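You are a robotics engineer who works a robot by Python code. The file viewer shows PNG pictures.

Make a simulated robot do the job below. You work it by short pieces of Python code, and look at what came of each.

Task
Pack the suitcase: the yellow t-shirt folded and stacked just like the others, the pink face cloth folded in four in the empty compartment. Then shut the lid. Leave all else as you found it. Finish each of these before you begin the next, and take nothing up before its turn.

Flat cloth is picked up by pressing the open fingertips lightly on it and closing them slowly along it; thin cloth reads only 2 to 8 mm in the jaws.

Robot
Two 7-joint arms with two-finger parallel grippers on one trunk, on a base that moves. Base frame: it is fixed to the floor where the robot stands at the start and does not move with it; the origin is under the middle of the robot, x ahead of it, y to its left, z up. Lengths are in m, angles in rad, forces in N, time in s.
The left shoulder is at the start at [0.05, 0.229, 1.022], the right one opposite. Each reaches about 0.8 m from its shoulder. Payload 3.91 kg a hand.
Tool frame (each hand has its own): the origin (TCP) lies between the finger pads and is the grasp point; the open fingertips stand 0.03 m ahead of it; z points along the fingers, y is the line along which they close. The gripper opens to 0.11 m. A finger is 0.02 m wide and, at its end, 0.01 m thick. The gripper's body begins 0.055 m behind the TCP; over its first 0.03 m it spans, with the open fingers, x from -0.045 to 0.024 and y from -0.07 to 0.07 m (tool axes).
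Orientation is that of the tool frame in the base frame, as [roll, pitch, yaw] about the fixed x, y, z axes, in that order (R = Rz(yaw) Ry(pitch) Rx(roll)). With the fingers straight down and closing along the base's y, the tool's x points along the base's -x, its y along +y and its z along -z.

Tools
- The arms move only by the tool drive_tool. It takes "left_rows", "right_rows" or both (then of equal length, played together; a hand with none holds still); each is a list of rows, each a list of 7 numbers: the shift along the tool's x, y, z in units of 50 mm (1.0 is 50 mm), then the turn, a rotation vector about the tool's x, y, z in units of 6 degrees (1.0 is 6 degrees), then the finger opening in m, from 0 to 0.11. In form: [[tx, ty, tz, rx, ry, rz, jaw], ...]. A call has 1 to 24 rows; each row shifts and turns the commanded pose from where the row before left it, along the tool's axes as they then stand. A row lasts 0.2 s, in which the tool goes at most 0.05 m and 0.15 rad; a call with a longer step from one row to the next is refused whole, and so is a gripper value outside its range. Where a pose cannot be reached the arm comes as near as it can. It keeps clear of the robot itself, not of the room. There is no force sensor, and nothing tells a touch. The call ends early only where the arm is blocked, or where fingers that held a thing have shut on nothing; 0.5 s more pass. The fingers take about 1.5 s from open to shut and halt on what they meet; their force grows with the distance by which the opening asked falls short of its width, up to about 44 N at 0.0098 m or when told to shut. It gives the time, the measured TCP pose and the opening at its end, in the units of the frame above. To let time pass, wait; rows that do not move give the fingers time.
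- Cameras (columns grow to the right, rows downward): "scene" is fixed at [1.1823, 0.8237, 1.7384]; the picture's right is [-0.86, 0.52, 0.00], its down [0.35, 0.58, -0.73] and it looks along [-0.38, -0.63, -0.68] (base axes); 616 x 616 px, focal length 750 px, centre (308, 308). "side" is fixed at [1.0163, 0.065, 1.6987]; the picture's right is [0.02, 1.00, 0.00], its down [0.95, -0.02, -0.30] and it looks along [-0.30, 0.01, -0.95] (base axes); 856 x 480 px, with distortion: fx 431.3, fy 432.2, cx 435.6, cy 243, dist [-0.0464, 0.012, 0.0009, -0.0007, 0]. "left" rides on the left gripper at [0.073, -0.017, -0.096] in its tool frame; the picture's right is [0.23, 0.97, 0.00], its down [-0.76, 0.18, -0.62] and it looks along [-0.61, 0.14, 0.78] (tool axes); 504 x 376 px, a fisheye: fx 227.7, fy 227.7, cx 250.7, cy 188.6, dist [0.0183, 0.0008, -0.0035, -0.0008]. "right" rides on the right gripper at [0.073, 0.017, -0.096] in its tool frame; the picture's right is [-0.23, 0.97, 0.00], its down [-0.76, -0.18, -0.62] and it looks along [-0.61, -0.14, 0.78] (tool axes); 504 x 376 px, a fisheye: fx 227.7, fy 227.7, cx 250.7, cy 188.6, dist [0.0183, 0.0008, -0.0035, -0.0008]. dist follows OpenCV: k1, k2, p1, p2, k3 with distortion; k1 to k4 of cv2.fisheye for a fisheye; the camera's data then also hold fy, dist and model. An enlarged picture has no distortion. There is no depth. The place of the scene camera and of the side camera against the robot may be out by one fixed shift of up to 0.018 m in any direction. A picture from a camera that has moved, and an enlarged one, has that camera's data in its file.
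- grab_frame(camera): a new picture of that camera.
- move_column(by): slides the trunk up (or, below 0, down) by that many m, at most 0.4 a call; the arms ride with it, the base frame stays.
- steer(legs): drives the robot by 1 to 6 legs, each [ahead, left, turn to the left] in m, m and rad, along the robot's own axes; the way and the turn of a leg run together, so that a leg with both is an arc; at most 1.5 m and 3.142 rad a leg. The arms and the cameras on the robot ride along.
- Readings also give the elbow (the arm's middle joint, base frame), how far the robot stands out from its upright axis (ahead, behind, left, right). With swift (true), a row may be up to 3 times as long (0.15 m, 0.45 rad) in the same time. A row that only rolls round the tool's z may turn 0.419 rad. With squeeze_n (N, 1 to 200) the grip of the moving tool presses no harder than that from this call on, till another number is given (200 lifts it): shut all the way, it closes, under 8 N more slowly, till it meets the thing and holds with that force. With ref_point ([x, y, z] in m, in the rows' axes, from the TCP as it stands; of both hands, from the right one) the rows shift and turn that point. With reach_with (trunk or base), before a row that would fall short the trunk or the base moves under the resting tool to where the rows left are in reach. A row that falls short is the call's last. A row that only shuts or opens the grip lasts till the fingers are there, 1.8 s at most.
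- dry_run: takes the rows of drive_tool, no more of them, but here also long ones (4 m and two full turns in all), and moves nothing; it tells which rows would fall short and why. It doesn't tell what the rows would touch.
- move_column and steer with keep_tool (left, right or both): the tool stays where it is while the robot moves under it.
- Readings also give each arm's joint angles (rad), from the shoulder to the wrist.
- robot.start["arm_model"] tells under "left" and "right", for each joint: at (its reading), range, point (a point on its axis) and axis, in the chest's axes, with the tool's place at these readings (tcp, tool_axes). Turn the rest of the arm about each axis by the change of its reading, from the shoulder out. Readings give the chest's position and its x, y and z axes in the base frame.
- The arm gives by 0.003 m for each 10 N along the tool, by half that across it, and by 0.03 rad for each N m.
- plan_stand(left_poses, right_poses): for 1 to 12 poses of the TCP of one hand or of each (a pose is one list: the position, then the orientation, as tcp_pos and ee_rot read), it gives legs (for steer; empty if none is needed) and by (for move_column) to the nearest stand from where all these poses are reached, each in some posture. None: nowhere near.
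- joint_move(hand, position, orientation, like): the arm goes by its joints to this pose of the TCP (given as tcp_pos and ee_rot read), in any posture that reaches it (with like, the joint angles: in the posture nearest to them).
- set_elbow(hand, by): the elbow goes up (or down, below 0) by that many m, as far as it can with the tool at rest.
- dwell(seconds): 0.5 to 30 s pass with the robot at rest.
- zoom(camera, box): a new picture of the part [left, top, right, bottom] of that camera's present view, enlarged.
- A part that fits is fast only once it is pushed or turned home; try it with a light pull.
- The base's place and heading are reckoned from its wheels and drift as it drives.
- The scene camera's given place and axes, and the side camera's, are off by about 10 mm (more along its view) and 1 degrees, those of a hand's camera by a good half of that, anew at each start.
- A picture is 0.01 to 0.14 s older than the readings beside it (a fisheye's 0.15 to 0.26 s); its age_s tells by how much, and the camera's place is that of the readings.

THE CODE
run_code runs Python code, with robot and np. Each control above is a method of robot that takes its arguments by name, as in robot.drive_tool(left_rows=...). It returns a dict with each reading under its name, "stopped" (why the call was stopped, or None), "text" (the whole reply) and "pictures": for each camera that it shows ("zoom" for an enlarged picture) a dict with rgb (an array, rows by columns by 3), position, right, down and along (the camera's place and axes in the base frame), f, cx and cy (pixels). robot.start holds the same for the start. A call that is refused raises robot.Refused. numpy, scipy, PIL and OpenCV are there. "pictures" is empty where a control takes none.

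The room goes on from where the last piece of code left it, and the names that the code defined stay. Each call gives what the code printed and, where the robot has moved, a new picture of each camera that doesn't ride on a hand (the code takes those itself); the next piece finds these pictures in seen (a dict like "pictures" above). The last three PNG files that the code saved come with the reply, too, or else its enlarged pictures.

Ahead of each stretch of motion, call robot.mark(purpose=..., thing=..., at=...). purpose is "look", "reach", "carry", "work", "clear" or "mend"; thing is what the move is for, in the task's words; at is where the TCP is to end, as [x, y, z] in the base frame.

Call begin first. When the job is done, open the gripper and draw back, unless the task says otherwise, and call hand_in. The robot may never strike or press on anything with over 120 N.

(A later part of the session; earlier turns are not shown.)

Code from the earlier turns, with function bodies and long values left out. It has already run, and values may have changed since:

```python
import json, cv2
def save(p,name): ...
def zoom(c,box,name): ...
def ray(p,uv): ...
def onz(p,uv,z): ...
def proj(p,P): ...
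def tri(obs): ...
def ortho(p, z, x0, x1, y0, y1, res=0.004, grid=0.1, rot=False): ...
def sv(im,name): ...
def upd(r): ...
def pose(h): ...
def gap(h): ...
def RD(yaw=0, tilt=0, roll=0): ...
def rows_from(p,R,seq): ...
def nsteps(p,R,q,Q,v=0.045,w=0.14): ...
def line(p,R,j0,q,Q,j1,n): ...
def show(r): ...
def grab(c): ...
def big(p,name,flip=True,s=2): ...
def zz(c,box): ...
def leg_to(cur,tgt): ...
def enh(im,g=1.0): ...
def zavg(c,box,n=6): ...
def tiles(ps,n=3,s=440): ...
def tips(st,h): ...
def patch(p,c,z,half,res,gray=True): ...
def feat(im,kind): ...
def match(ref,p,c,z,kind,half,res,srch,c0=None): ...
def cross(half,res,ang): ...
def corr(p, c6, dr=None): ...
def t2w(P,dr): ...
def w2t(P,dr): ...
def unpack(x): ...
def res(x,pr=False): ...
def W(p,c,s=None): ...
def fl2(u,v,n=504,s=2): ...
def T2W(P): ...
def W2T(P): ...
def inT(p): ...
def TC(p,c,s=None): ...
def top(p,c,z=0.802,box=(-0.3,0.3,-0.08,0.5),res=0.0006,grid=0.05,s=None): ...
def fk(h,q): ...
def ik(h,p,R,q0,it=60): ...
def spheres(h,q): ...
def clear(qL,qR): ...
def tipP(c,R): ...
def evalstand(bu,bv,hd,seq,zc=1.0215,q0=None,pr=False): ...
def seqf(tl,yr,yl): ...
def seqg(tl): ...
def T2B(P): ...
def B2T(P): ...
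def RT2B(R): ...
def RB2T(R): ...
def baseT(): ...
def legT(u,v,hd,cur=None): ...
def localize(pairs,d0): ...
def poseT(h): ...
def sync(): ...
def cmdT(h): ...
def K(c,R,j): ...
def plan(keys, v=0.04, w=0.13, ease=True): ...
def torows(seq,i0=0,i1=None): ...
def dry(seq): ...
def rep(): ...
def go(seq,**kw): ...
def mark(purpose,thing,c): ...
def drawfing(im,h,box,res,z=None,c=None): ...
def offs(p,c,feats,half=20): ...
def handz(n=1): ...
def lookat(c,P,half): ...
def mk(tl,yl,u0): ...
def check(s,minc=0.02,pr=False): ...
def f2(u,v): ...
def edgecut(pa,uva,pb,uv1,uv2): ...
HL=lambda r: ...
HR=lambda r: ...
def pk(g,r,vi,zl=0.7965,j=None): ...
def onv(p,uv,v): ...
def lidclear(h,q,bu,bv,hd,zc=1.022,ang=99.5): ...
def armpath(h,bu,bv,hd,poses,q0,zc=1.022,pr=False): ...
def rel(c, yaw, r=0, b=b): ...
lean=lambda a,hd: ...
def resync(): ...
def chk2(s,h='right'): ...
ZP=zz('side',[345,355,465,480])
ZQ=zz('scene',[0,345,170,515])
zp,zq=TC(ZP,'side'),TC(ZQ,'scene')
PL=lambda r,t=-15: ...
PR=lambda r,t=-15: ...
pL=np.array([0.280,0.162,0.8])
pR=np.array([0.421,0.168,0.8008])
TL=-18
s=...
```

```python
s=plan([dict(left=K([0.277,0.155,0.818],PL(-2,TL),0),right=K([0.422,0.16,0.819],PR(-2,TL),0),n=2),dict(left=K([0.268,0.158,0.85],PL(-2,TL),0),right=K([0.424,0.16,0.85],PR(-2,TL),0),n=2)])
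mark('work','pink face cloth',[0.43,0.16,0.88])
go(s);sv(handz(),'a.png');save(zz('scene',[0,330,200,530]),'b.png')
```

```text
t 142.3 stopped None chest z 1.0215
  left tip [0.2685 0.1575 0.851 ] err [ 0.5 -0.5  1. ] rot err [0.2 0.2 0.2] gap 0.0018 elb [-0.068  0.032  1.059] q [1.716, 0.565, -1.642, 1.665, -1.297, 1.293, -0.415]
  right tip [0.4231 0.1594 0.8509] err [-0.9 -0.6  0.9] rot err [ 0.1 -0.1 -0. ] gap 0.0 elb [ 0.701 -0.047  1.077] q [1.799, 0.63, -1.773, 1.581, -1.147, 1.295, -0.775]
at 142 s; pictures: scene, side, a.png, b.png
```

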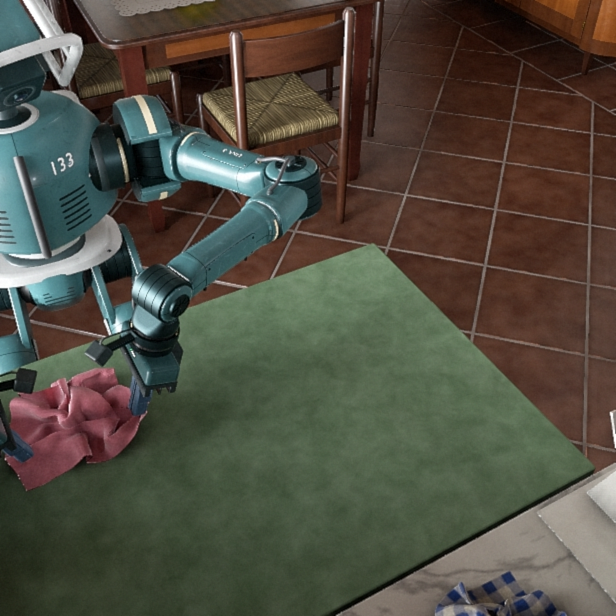

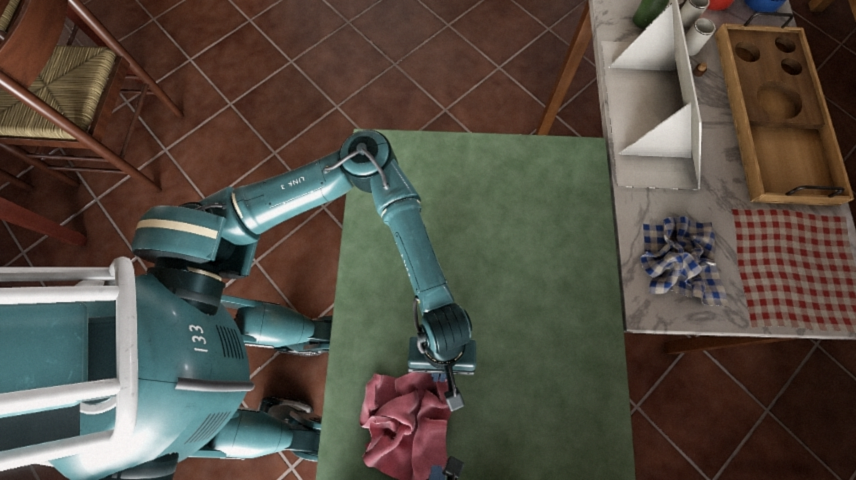

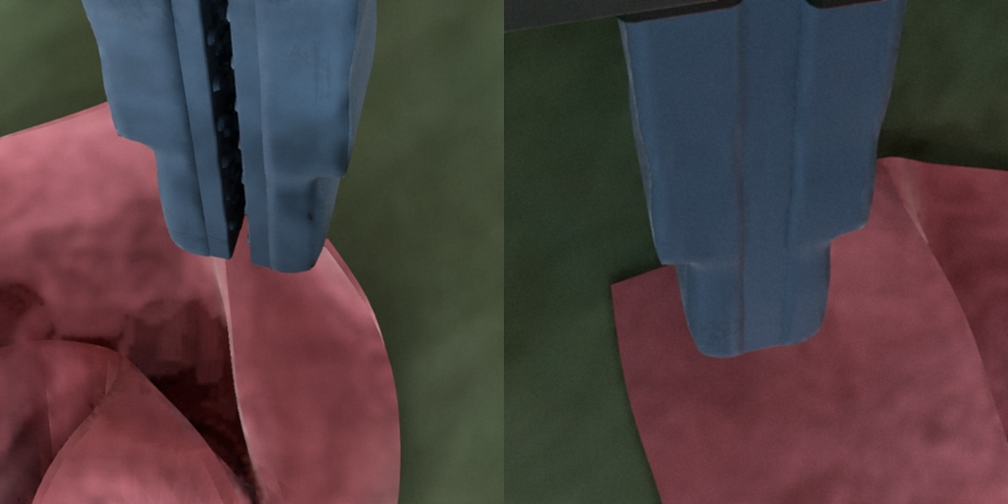

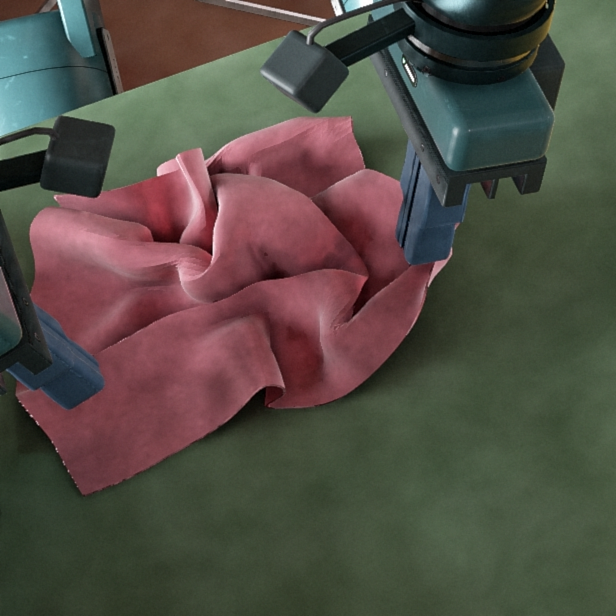

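```python
Rn=RD(98,0,0)
s=plan([dict(left=K([0.255,0.158,0.85],PL(-2,TL),0),right=K([0.415,0.16,0.85],RD(45,-5,0),0.034)),dict(right=K([0.409,0.16,0.835],Rn,0.034))])
if chk2(s):
    mark('mend','pink face cloth',[0.409,0.16,0.83])
    go(s)
    bx=(0.28,0.5,0.06,0.24);b=drawfing(top(grab('right'),'right',0.803,bx,0.0003,0.02),'right',bx,0.0003)
    sv(b,'a.png');sv(handz(),'b.png')
```

```text
err, lid clear, q4, q7, q6 [0.0002 0.1015 1.5124 2.2641 1.4958]
15 rows; model err/arm clear/body clear/q4 [0.0002 0.0394 0.2382 1.5124] every row is in reach
t 145.7 stopped None chest z 1.0223
  left tip [0.2559 0.158  0.8505] err [0.9 0.  0.5] rot err [0.2 0.2 0.2] gap 0.0018 elb [-0.079  0.027  1.059] q [1.712, 0.6, -1.641, 1.682, -1.299, 1.297, -0.433]
  right tip [0.4087 0.1596 0.8352] err [-0.3 -0.4  0.2] rot err [ 0.  -0.1  0.2] gap 0.0342 elb [ 0.652 -0.016  1.078] q [1.775, 0.44, -1.751, 1.562, -1.386, 1.484, -2.272]
at 146 s; pictures: scene, side, a.png, b.png
```

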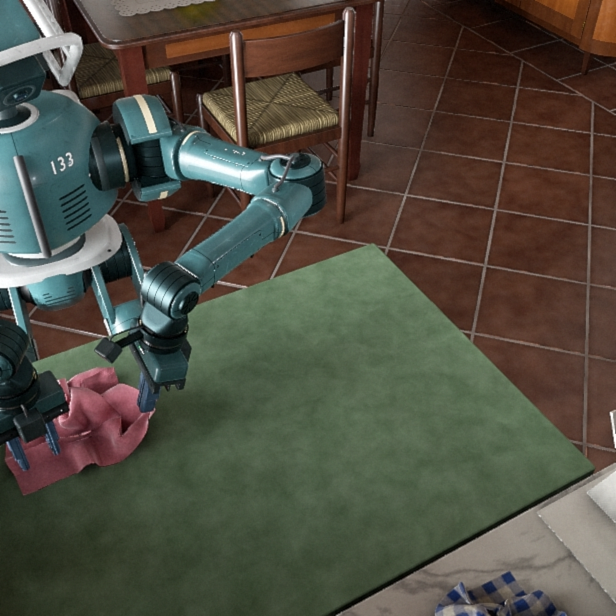

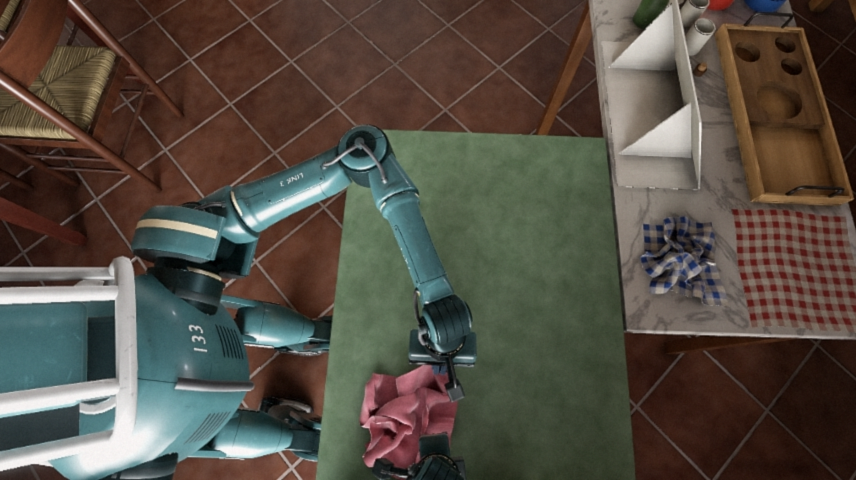

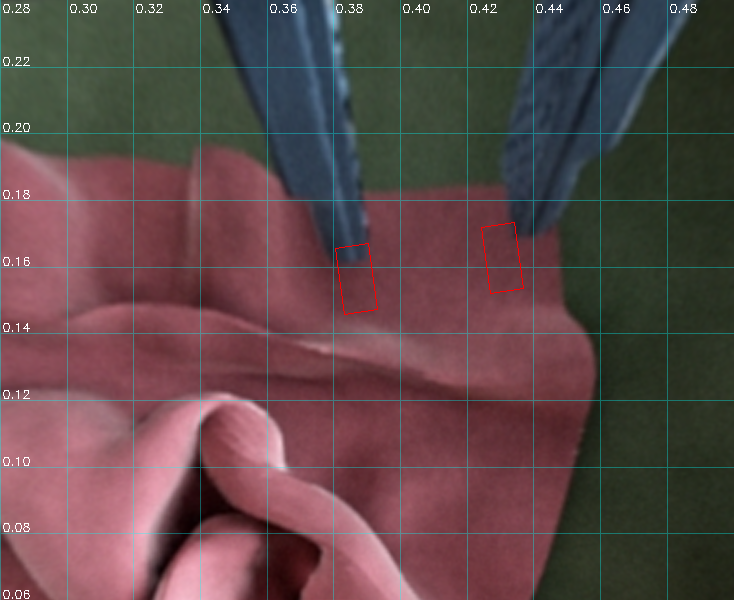

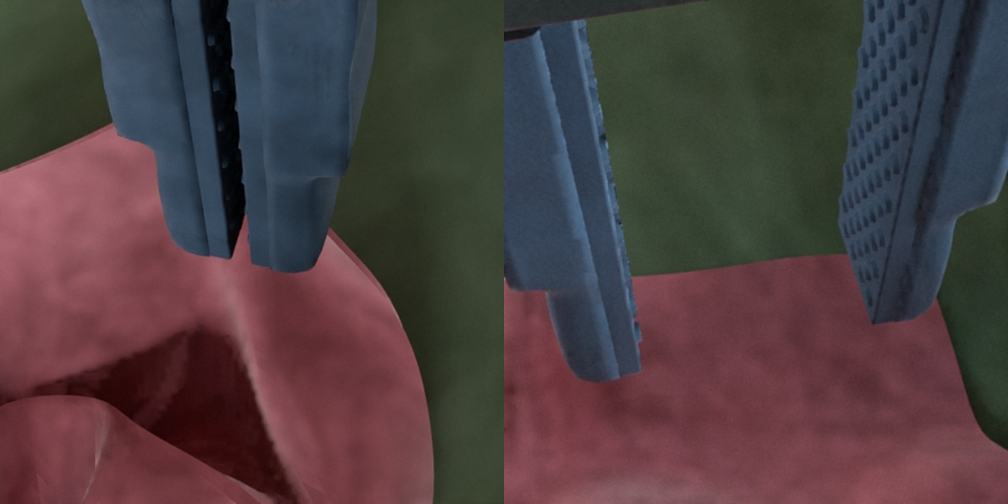

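```python
Rn=RD(92,0,0);pR=np.array([0.417,0.170,0.7995])
s=plan([dict(right=K(pR+[0,0,0.014],Rn,0.032)),dict(right=K(pR,Rn,0.032),n=3),dict(right=K(pR+[0.004,0,0],Rn,0.0),n=8),dict(right=K(pR+[0.004,0,0.001],Rn,0.0),n=2)])
if chk2(s):
    go(s);sv(handz(),'b.png')
```

```text
err, lid clear, q4, q7, q6 [0.     0.1382 1.5311 2.2004 1.447 ]
14 rows; model err/arm clear/body clear/q4 [0.     0.0568 0.2481 1.5311] every row is in reach
t 150.6 stopped None chest z 1.0223
  left tip [0.2558 0.1579 0.8506] err [ 0.8 -0.1  0.6] rot err [0.2 0.2 0.2] gap 0.0018 elb [-0.079  0.027  1.059] q [1.712, 0.602, -1.641, 1.682, -1.299, 1.297, -0.433]
  right tip [0.4197 0.1694 0.8026] err [-1.3 -0.6  2.1] rot err [0.1 0.1 0.3] gap 0.0015 elb [ 0.655 -0.015  1.061] q [1.719, 0.452, -1.778, 1.532, -1.431, 1.431, -2.208]
at 151 s; pictures: scene, side, b.png
```

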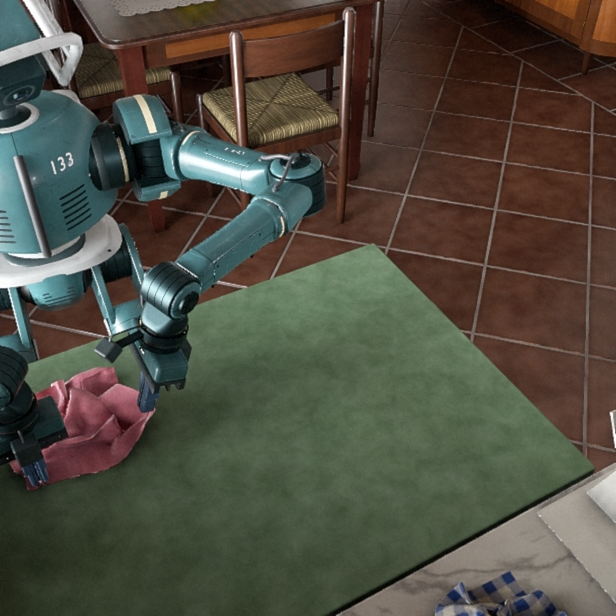

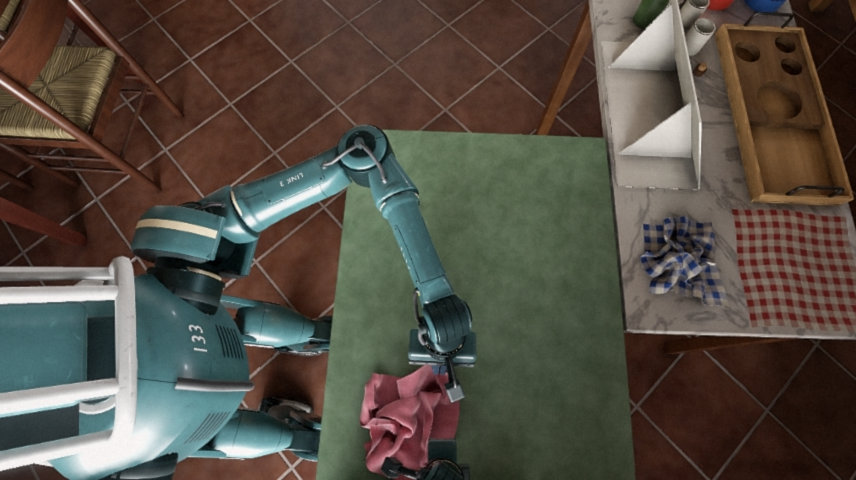

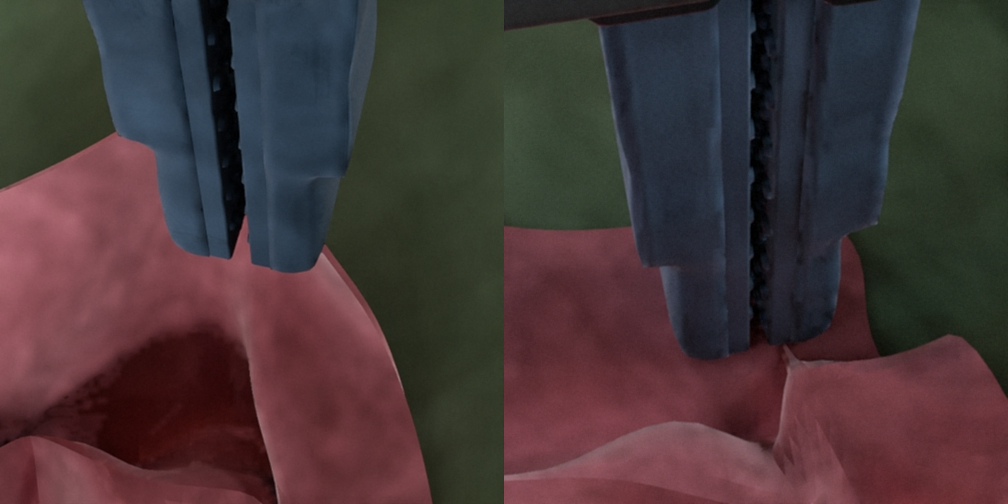

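```python
s=plan([dict(left=K([0.25,0.159,0.86],PL(-2,TL),0),right=K([0.419,0.168,0.825],Rn,0),n=2),dict(left=K([0.205,0.15,0.97],PL(0,TL),0),right=K([0.39,0.15,0.97],Rn,0),v=0.03),dict(left=K([0.16,0.11,1.115],PL(4,TL),0),right=K([0.355,0.11,1.115],RD(90,6,0),0),v=0.03)])
if chk2(s):
    mark('work','pink face cloth',[0.355,0.11,1.145])
    go(s);big(grab('left'),'a.png');ZQ=zz('scene',[0,130,280,410]);save(ZQ,'b.png');big(grab('right'),'c.png')
```

```text
err, lid clear, q4, q7, q6 [0.0002 0.1386 1.2847 2.1974 1.9005]
13 rows; model err/arm clear/body clear/q4 [0.0002 0.0611 0.1637 1.2847] every row is in reach
t 153.7 stopped None chest z 1.0218
  left tip [0.1599 0.1101 1.1158] err [-0.1  0.1  0.8] rot err [-0.2 -0.2  0. ] gap 0.0018 elb [-0.122 -0.038  1.16 ] q [2.168, 0.75, -1.396, 1.567, -0.983, 1.806, -0.44]
  right tip [0.3547 0.1094 1.1157] err [-0.3 -0.6  0.7] rot err [-0.3 -0.   0.1] gap 0.0015 elb [ 0.588 -0.071  1.231] q [2.33, 0.244, -1.642, 1.274, -0.972, 1.827, -2.138]
at 154 s; pictures: scene, side, a.png, b.png, c.png
```

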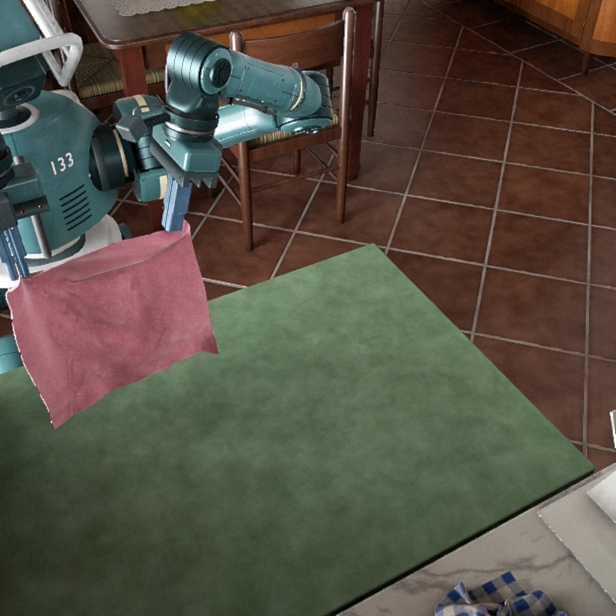

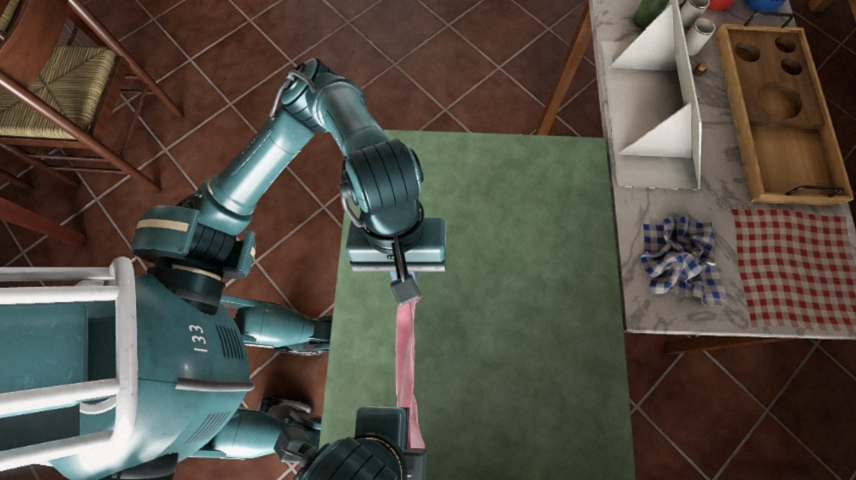

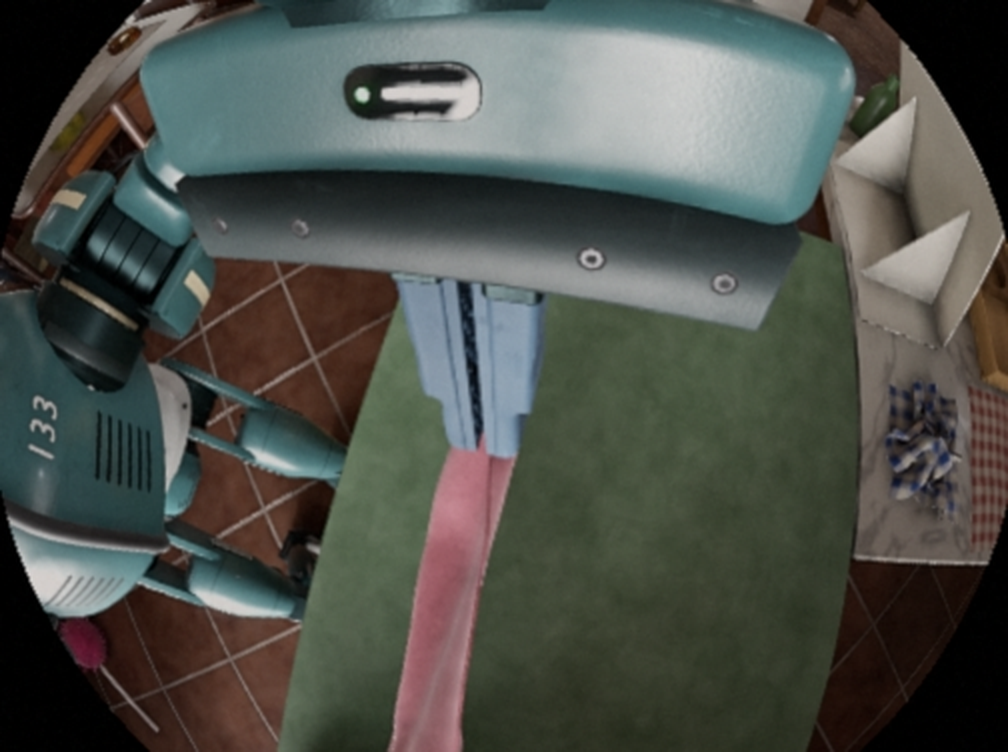

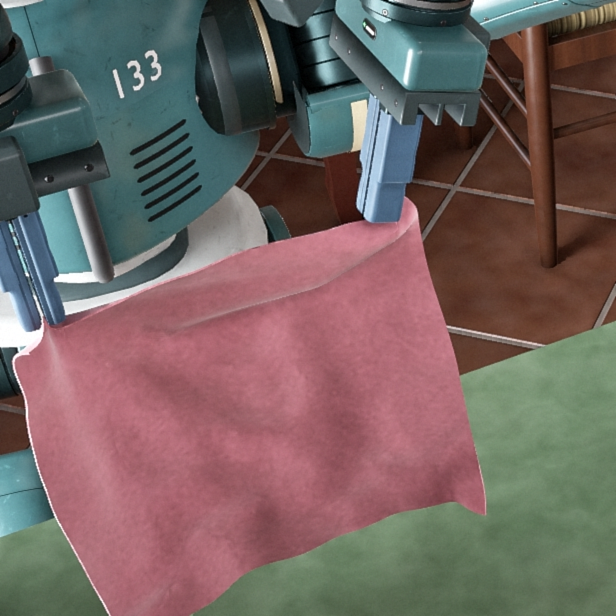

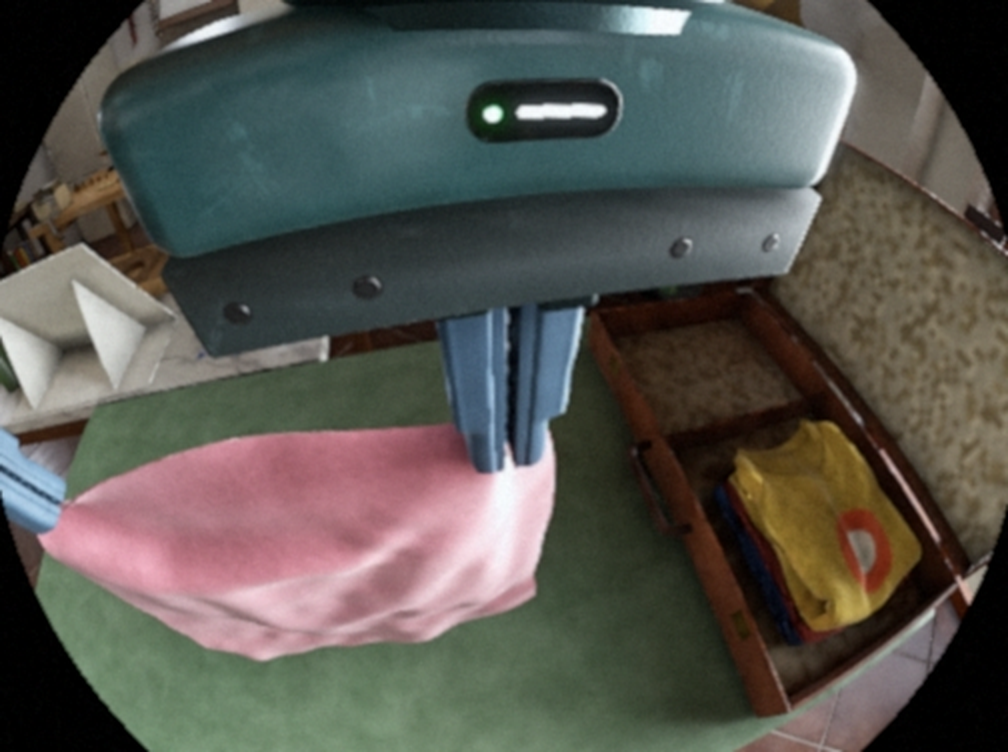

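```python
import inspect
print(poseT('left'),poseT('right'),gap('left'),gap('right'))
ps=grab('scene'); pd=grab('side')
from PIL import Image
Image.fromarray(ps['rgb']).resize((1232,1232)).save('a_scene.png')
Image.fromarray(pd['rgb']).resize((1712,960)).save('a_side.png')
```

```text
(array([0.1599, 0.1101, 1.1158]), Rotation.from_matrix(array([[ 0.9499,  0.022 ,  0.3119],
                            [ 0.0012, -0.9978,  0.0669],
                            [ 0.3127, -0.0632, -0.9478]]))) (array([0.3547, 0.1094, 1.1157]), Rotation.from_matrix(array([[ 0.001 , -1.    ,  0.0003],
                            [-0.9951, -0.001 ,  0.0988],
                            [-0.0988, -0.0004, -0.9951]]))) 0.0018 0.0015
at 157 s; pictures: a_scene.png, a_side.png
```

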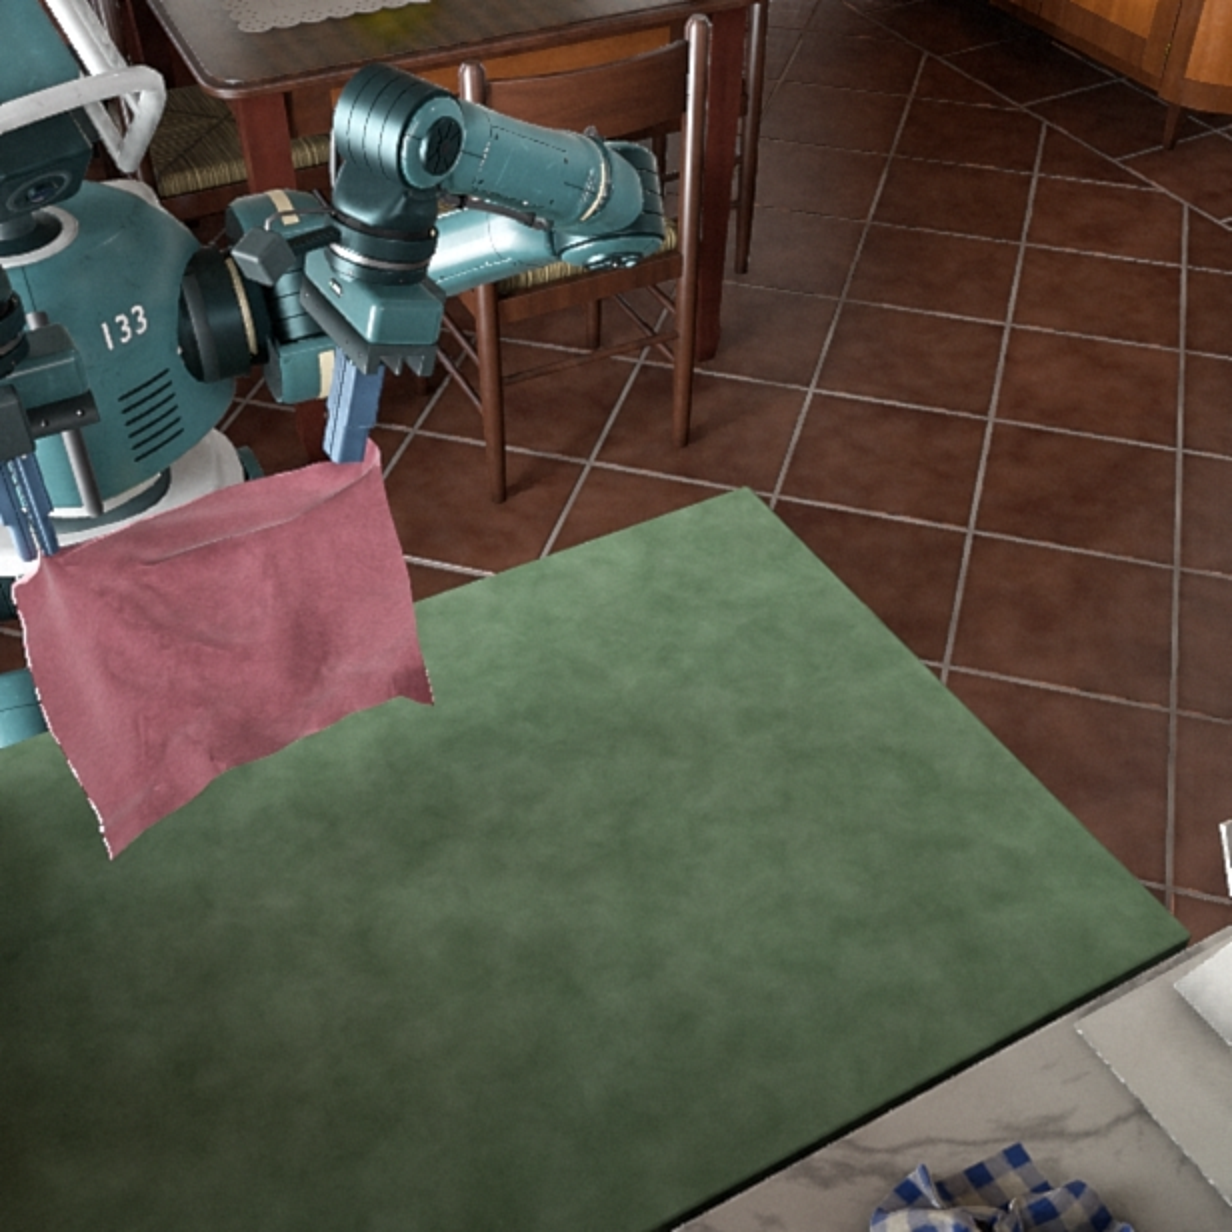

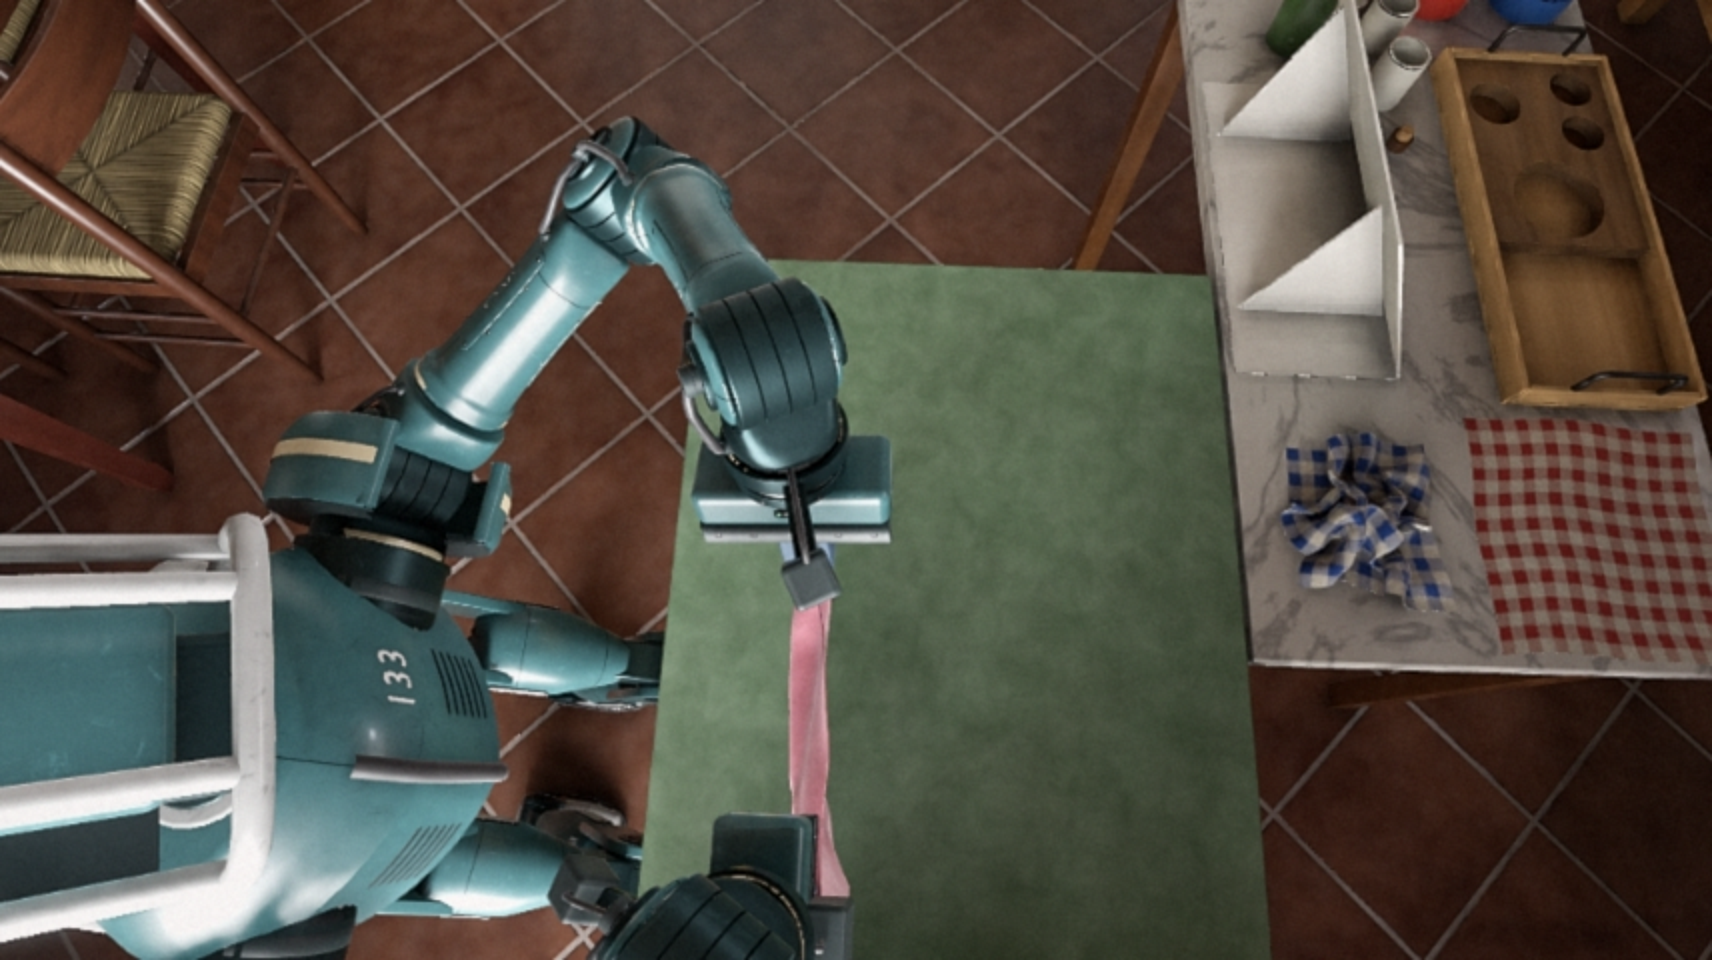

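```python
cs=TC(ps,'scene')
for uv in [(218,353),(55,429),(187,221),(7,293),(160,350),(120,382),(195,350),(75,282),(120,268),(180,240)]:
    print(uv,[onv(cs,uv,v).round(3) for v in (0.10,0.11,0.125)])
z=zz('scene',[0,200,240,440]);Image.fromarray(np.asarray(z['rgb']).astype(np.uint8)).resize((1100,1100),Image.LANCZOS).save('b.png')
pl=grab('left');pr=grab('right');big(pl,'l.png');big(pr,'r.png')
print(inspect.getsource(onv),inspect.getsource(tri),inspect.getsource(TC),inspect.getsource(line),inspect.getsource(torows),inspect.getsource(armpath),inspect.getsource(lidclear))
```

```text
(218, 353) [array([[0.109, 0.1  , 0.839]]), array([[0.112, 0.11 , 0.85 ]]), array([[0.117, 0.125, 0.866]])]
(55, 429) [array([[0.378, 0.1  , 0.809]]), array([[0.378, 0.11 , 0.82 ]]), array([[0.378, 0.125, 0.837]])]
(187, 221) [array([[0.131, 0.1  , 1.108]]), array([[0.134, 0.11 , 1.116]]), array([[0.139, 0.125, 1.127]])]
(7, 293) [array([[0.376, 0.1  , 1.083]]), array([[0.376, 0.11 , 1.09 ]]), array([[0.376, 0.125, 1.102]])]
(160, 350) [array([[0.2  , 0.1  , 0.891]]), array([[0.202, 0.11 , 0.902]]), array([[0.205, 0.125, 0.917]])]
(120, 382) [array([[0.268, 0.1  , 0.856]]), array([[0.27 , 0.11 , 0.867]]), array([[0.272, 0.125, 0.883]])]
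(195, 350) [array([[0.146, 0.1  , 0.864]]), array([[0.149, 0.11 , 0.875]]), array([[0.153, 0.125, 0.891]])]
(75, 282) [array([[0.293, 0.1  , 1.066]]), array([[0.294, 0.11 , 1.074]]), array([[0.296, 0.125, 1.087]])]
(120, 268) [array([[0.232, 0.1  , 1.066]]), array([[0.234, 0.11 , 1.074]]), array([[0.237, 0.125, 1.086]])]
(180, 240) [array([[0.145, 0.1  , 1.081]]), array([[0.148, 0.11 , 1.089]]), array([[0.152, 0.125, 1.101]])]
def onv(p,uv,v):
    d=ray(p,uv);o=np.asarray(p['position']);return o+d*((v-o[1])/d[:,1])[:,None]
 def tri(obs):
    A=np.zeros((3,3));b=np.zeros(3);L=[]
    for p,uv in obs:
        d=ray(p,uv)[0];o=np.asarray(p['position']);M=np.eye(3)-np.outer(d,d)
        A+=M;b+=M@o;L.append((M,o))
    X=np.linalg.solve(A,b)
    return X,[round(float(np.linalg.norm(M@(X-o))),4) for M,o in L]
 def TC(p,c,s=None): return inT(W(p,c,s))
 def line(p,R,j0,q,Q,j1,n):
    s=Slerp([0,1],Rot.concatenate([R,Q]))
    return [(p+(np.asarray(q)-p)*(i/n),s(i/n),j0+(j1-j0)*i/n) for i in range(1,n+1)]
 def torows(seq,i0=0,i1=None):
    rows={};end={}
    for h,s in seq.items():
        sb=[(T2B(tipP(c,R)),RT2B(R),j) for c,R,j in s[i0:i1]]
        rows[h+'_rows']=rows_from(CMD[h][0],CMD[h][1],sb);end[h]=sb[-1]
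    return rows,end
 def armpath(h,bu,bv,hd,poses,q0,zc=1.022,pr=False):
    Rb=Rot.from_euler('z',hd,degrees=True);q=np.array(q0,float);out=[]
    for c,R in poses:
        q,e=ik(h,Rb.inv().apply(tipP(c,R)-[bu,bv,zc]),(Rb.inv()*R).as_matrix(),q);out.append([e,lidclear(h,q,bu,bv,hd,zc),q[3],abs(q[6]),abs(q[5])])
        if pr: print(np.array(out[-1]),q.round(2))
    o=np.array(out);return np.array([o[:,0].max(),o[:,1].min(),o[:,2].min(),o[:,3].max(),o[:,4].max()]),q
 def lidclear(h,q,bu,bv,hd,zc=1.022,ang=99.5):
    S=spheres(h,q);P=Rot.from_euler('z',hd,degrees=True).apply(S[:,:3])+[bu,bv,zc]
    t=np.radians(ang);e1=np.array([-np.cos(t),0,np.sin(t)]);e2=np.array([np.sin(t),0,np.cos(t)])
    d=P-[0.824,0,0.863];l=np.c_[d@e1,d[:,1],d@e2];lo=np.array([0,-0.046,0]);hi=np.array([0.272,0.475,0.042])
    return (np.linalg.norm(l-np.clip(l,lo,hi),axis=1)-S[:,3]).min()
at 157 s; pictures: b.png, l.png, r.png
```

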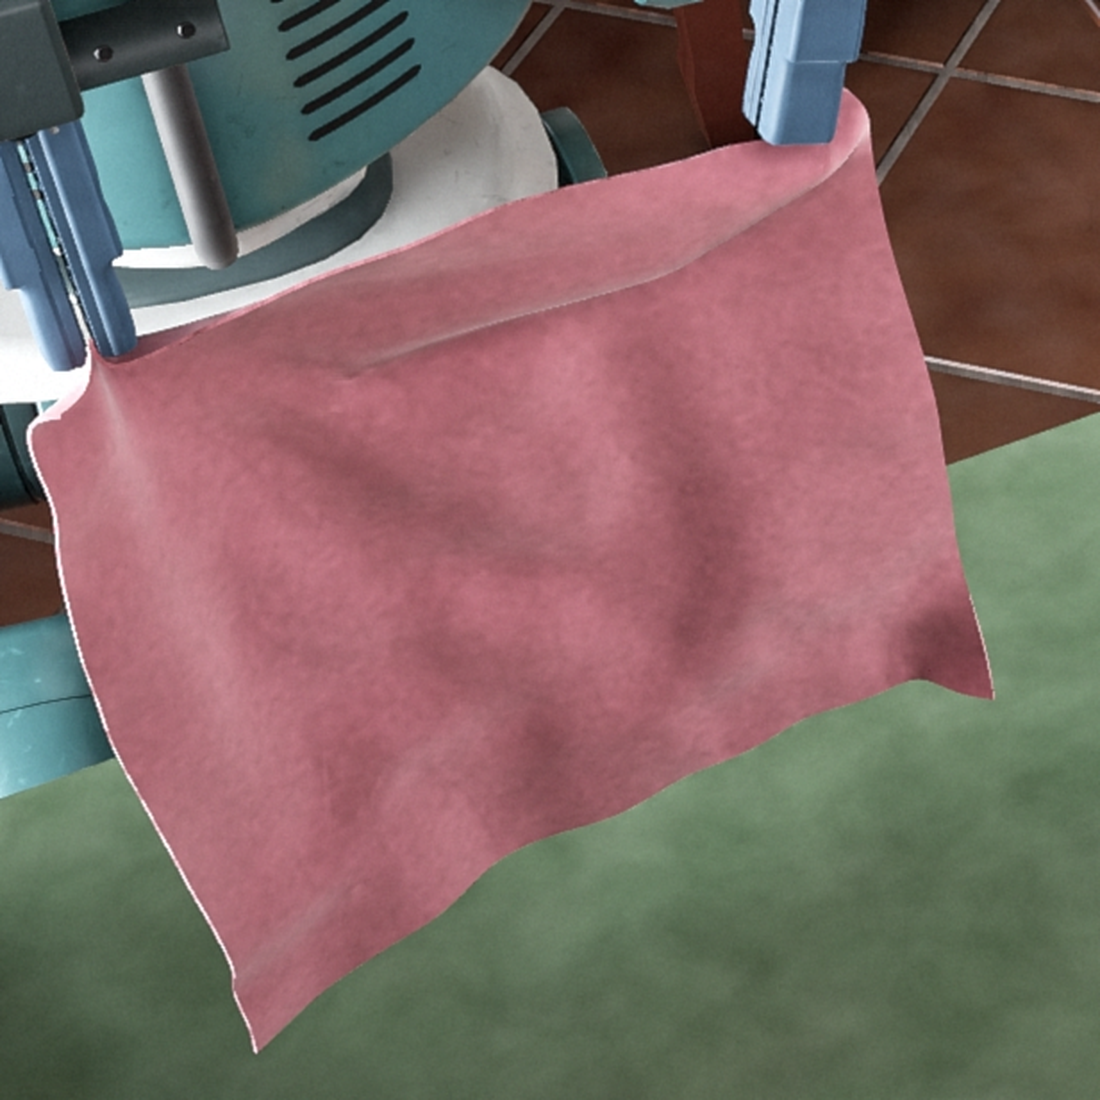

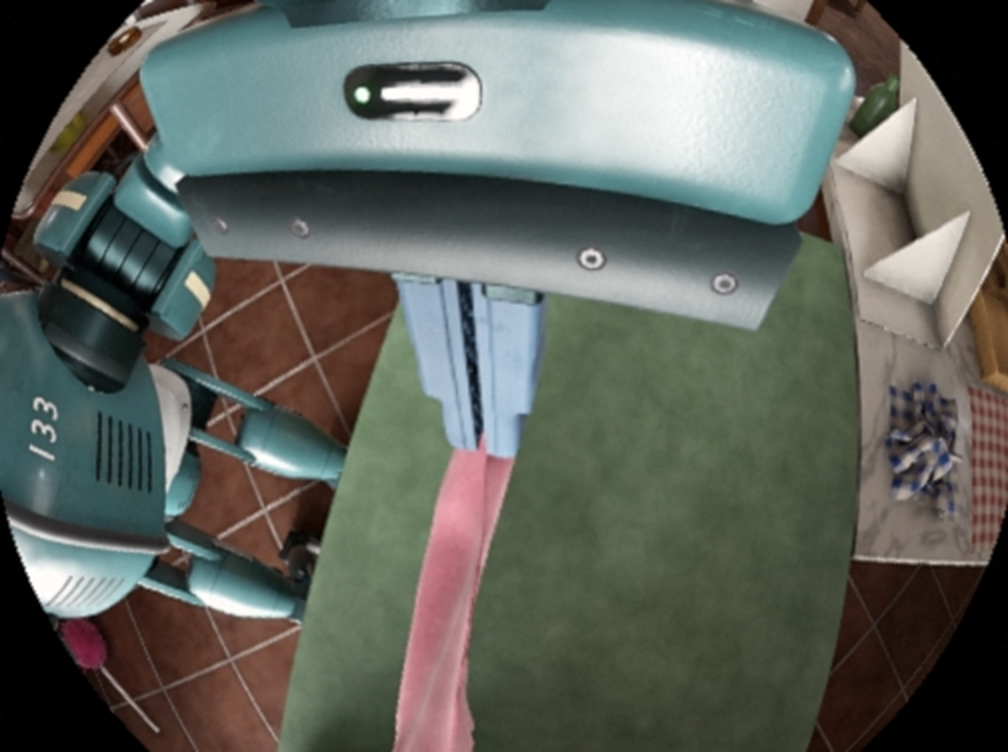

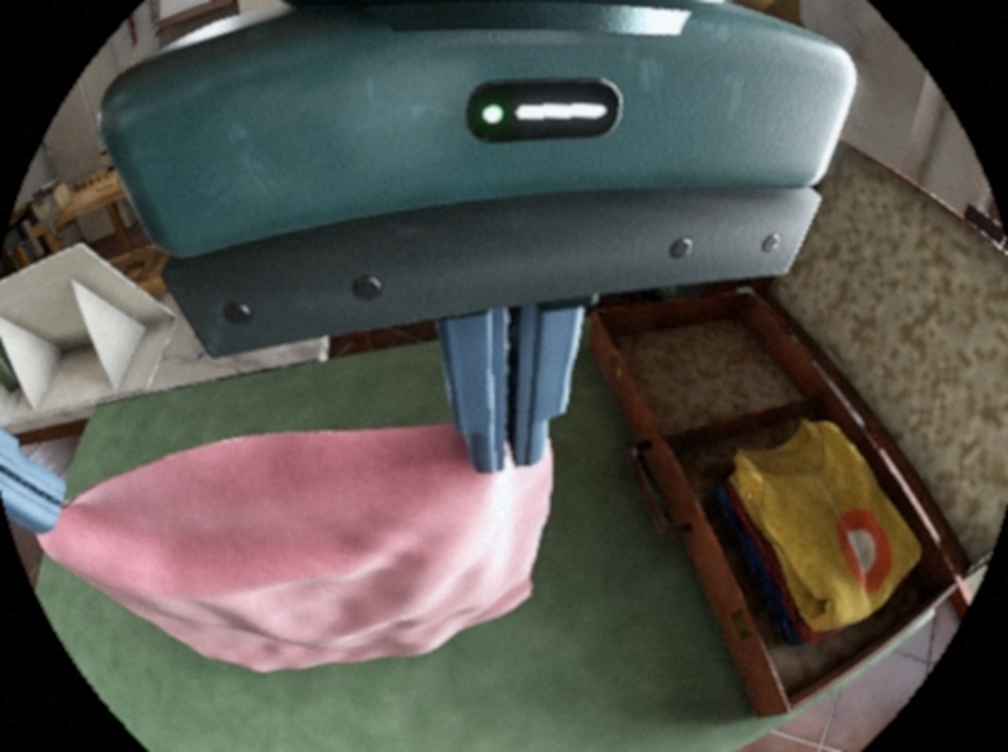

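```python
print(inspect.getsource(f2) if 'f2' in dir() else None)
cr=TC(pr,'right');cl=TC(pl,'left');cd=TC(pd,'side')
zr=zz('right',[200,20,420,180]);Image.fromarray(np.asarray(zr['rgb']).astype(np.uint8)[::-1,::-1]).resize((1210,880),Image.LANCZOS).save('r.png')
print(np.asarray(zr['rgb']).shape)
def drawcurve(im,cam,P,flip=False,s=1,col=(0,255,0)):
    uv=proj(cam,P)
    if flip: uv=np.array([im.shape[1]/s-1,im.shape[0]/s-1])-uv
    for x,y in uv*s: cv2.circle(im,(int(x),int(y)),2,col,-1)
im=cv2.resize(np.ascontiguousarray(np.asarray(pr['rgb']).astype(np.uint8)[::-1,::-1]),None,fx=3,fy=3,interpolation=cv2.INTER_CUBIC)
for uv,col in [((218,353),(0,255,0)),((55.5,429.5),(0,255,255)),((120,382),(255,255,0))]:
    P=np.vstack([onv(cs,uv,v) for v in np.arange(0.06,0.161,0.01)]);drawcurve(im,cr,P,True,3,col)
sv(im[500:,:1000],'c.png')
im=cv2.resize(np.asarray(pd['rgb']).astype(np.uint8),None,fx=4,fy=4,interpolation=cv2.INTER_CUBIC)
for uv,col in [((218,353),(0,255,0)),((55.5,429.5),(0,255,255)),((120,382),(255,255,0))]:
    P=np.vstack([onv(cs,uv,v) for v in np.arange(0.06,0.161,0.01)]);drawcurve(im,cd,P,False,4,col)
sv(im[1000:,1300:2000],'d.png')
```

```text
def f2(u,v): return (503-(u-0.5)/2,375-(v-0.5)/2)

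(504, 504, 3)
at 157 s; pictures: r.png, c.png, d.png
```

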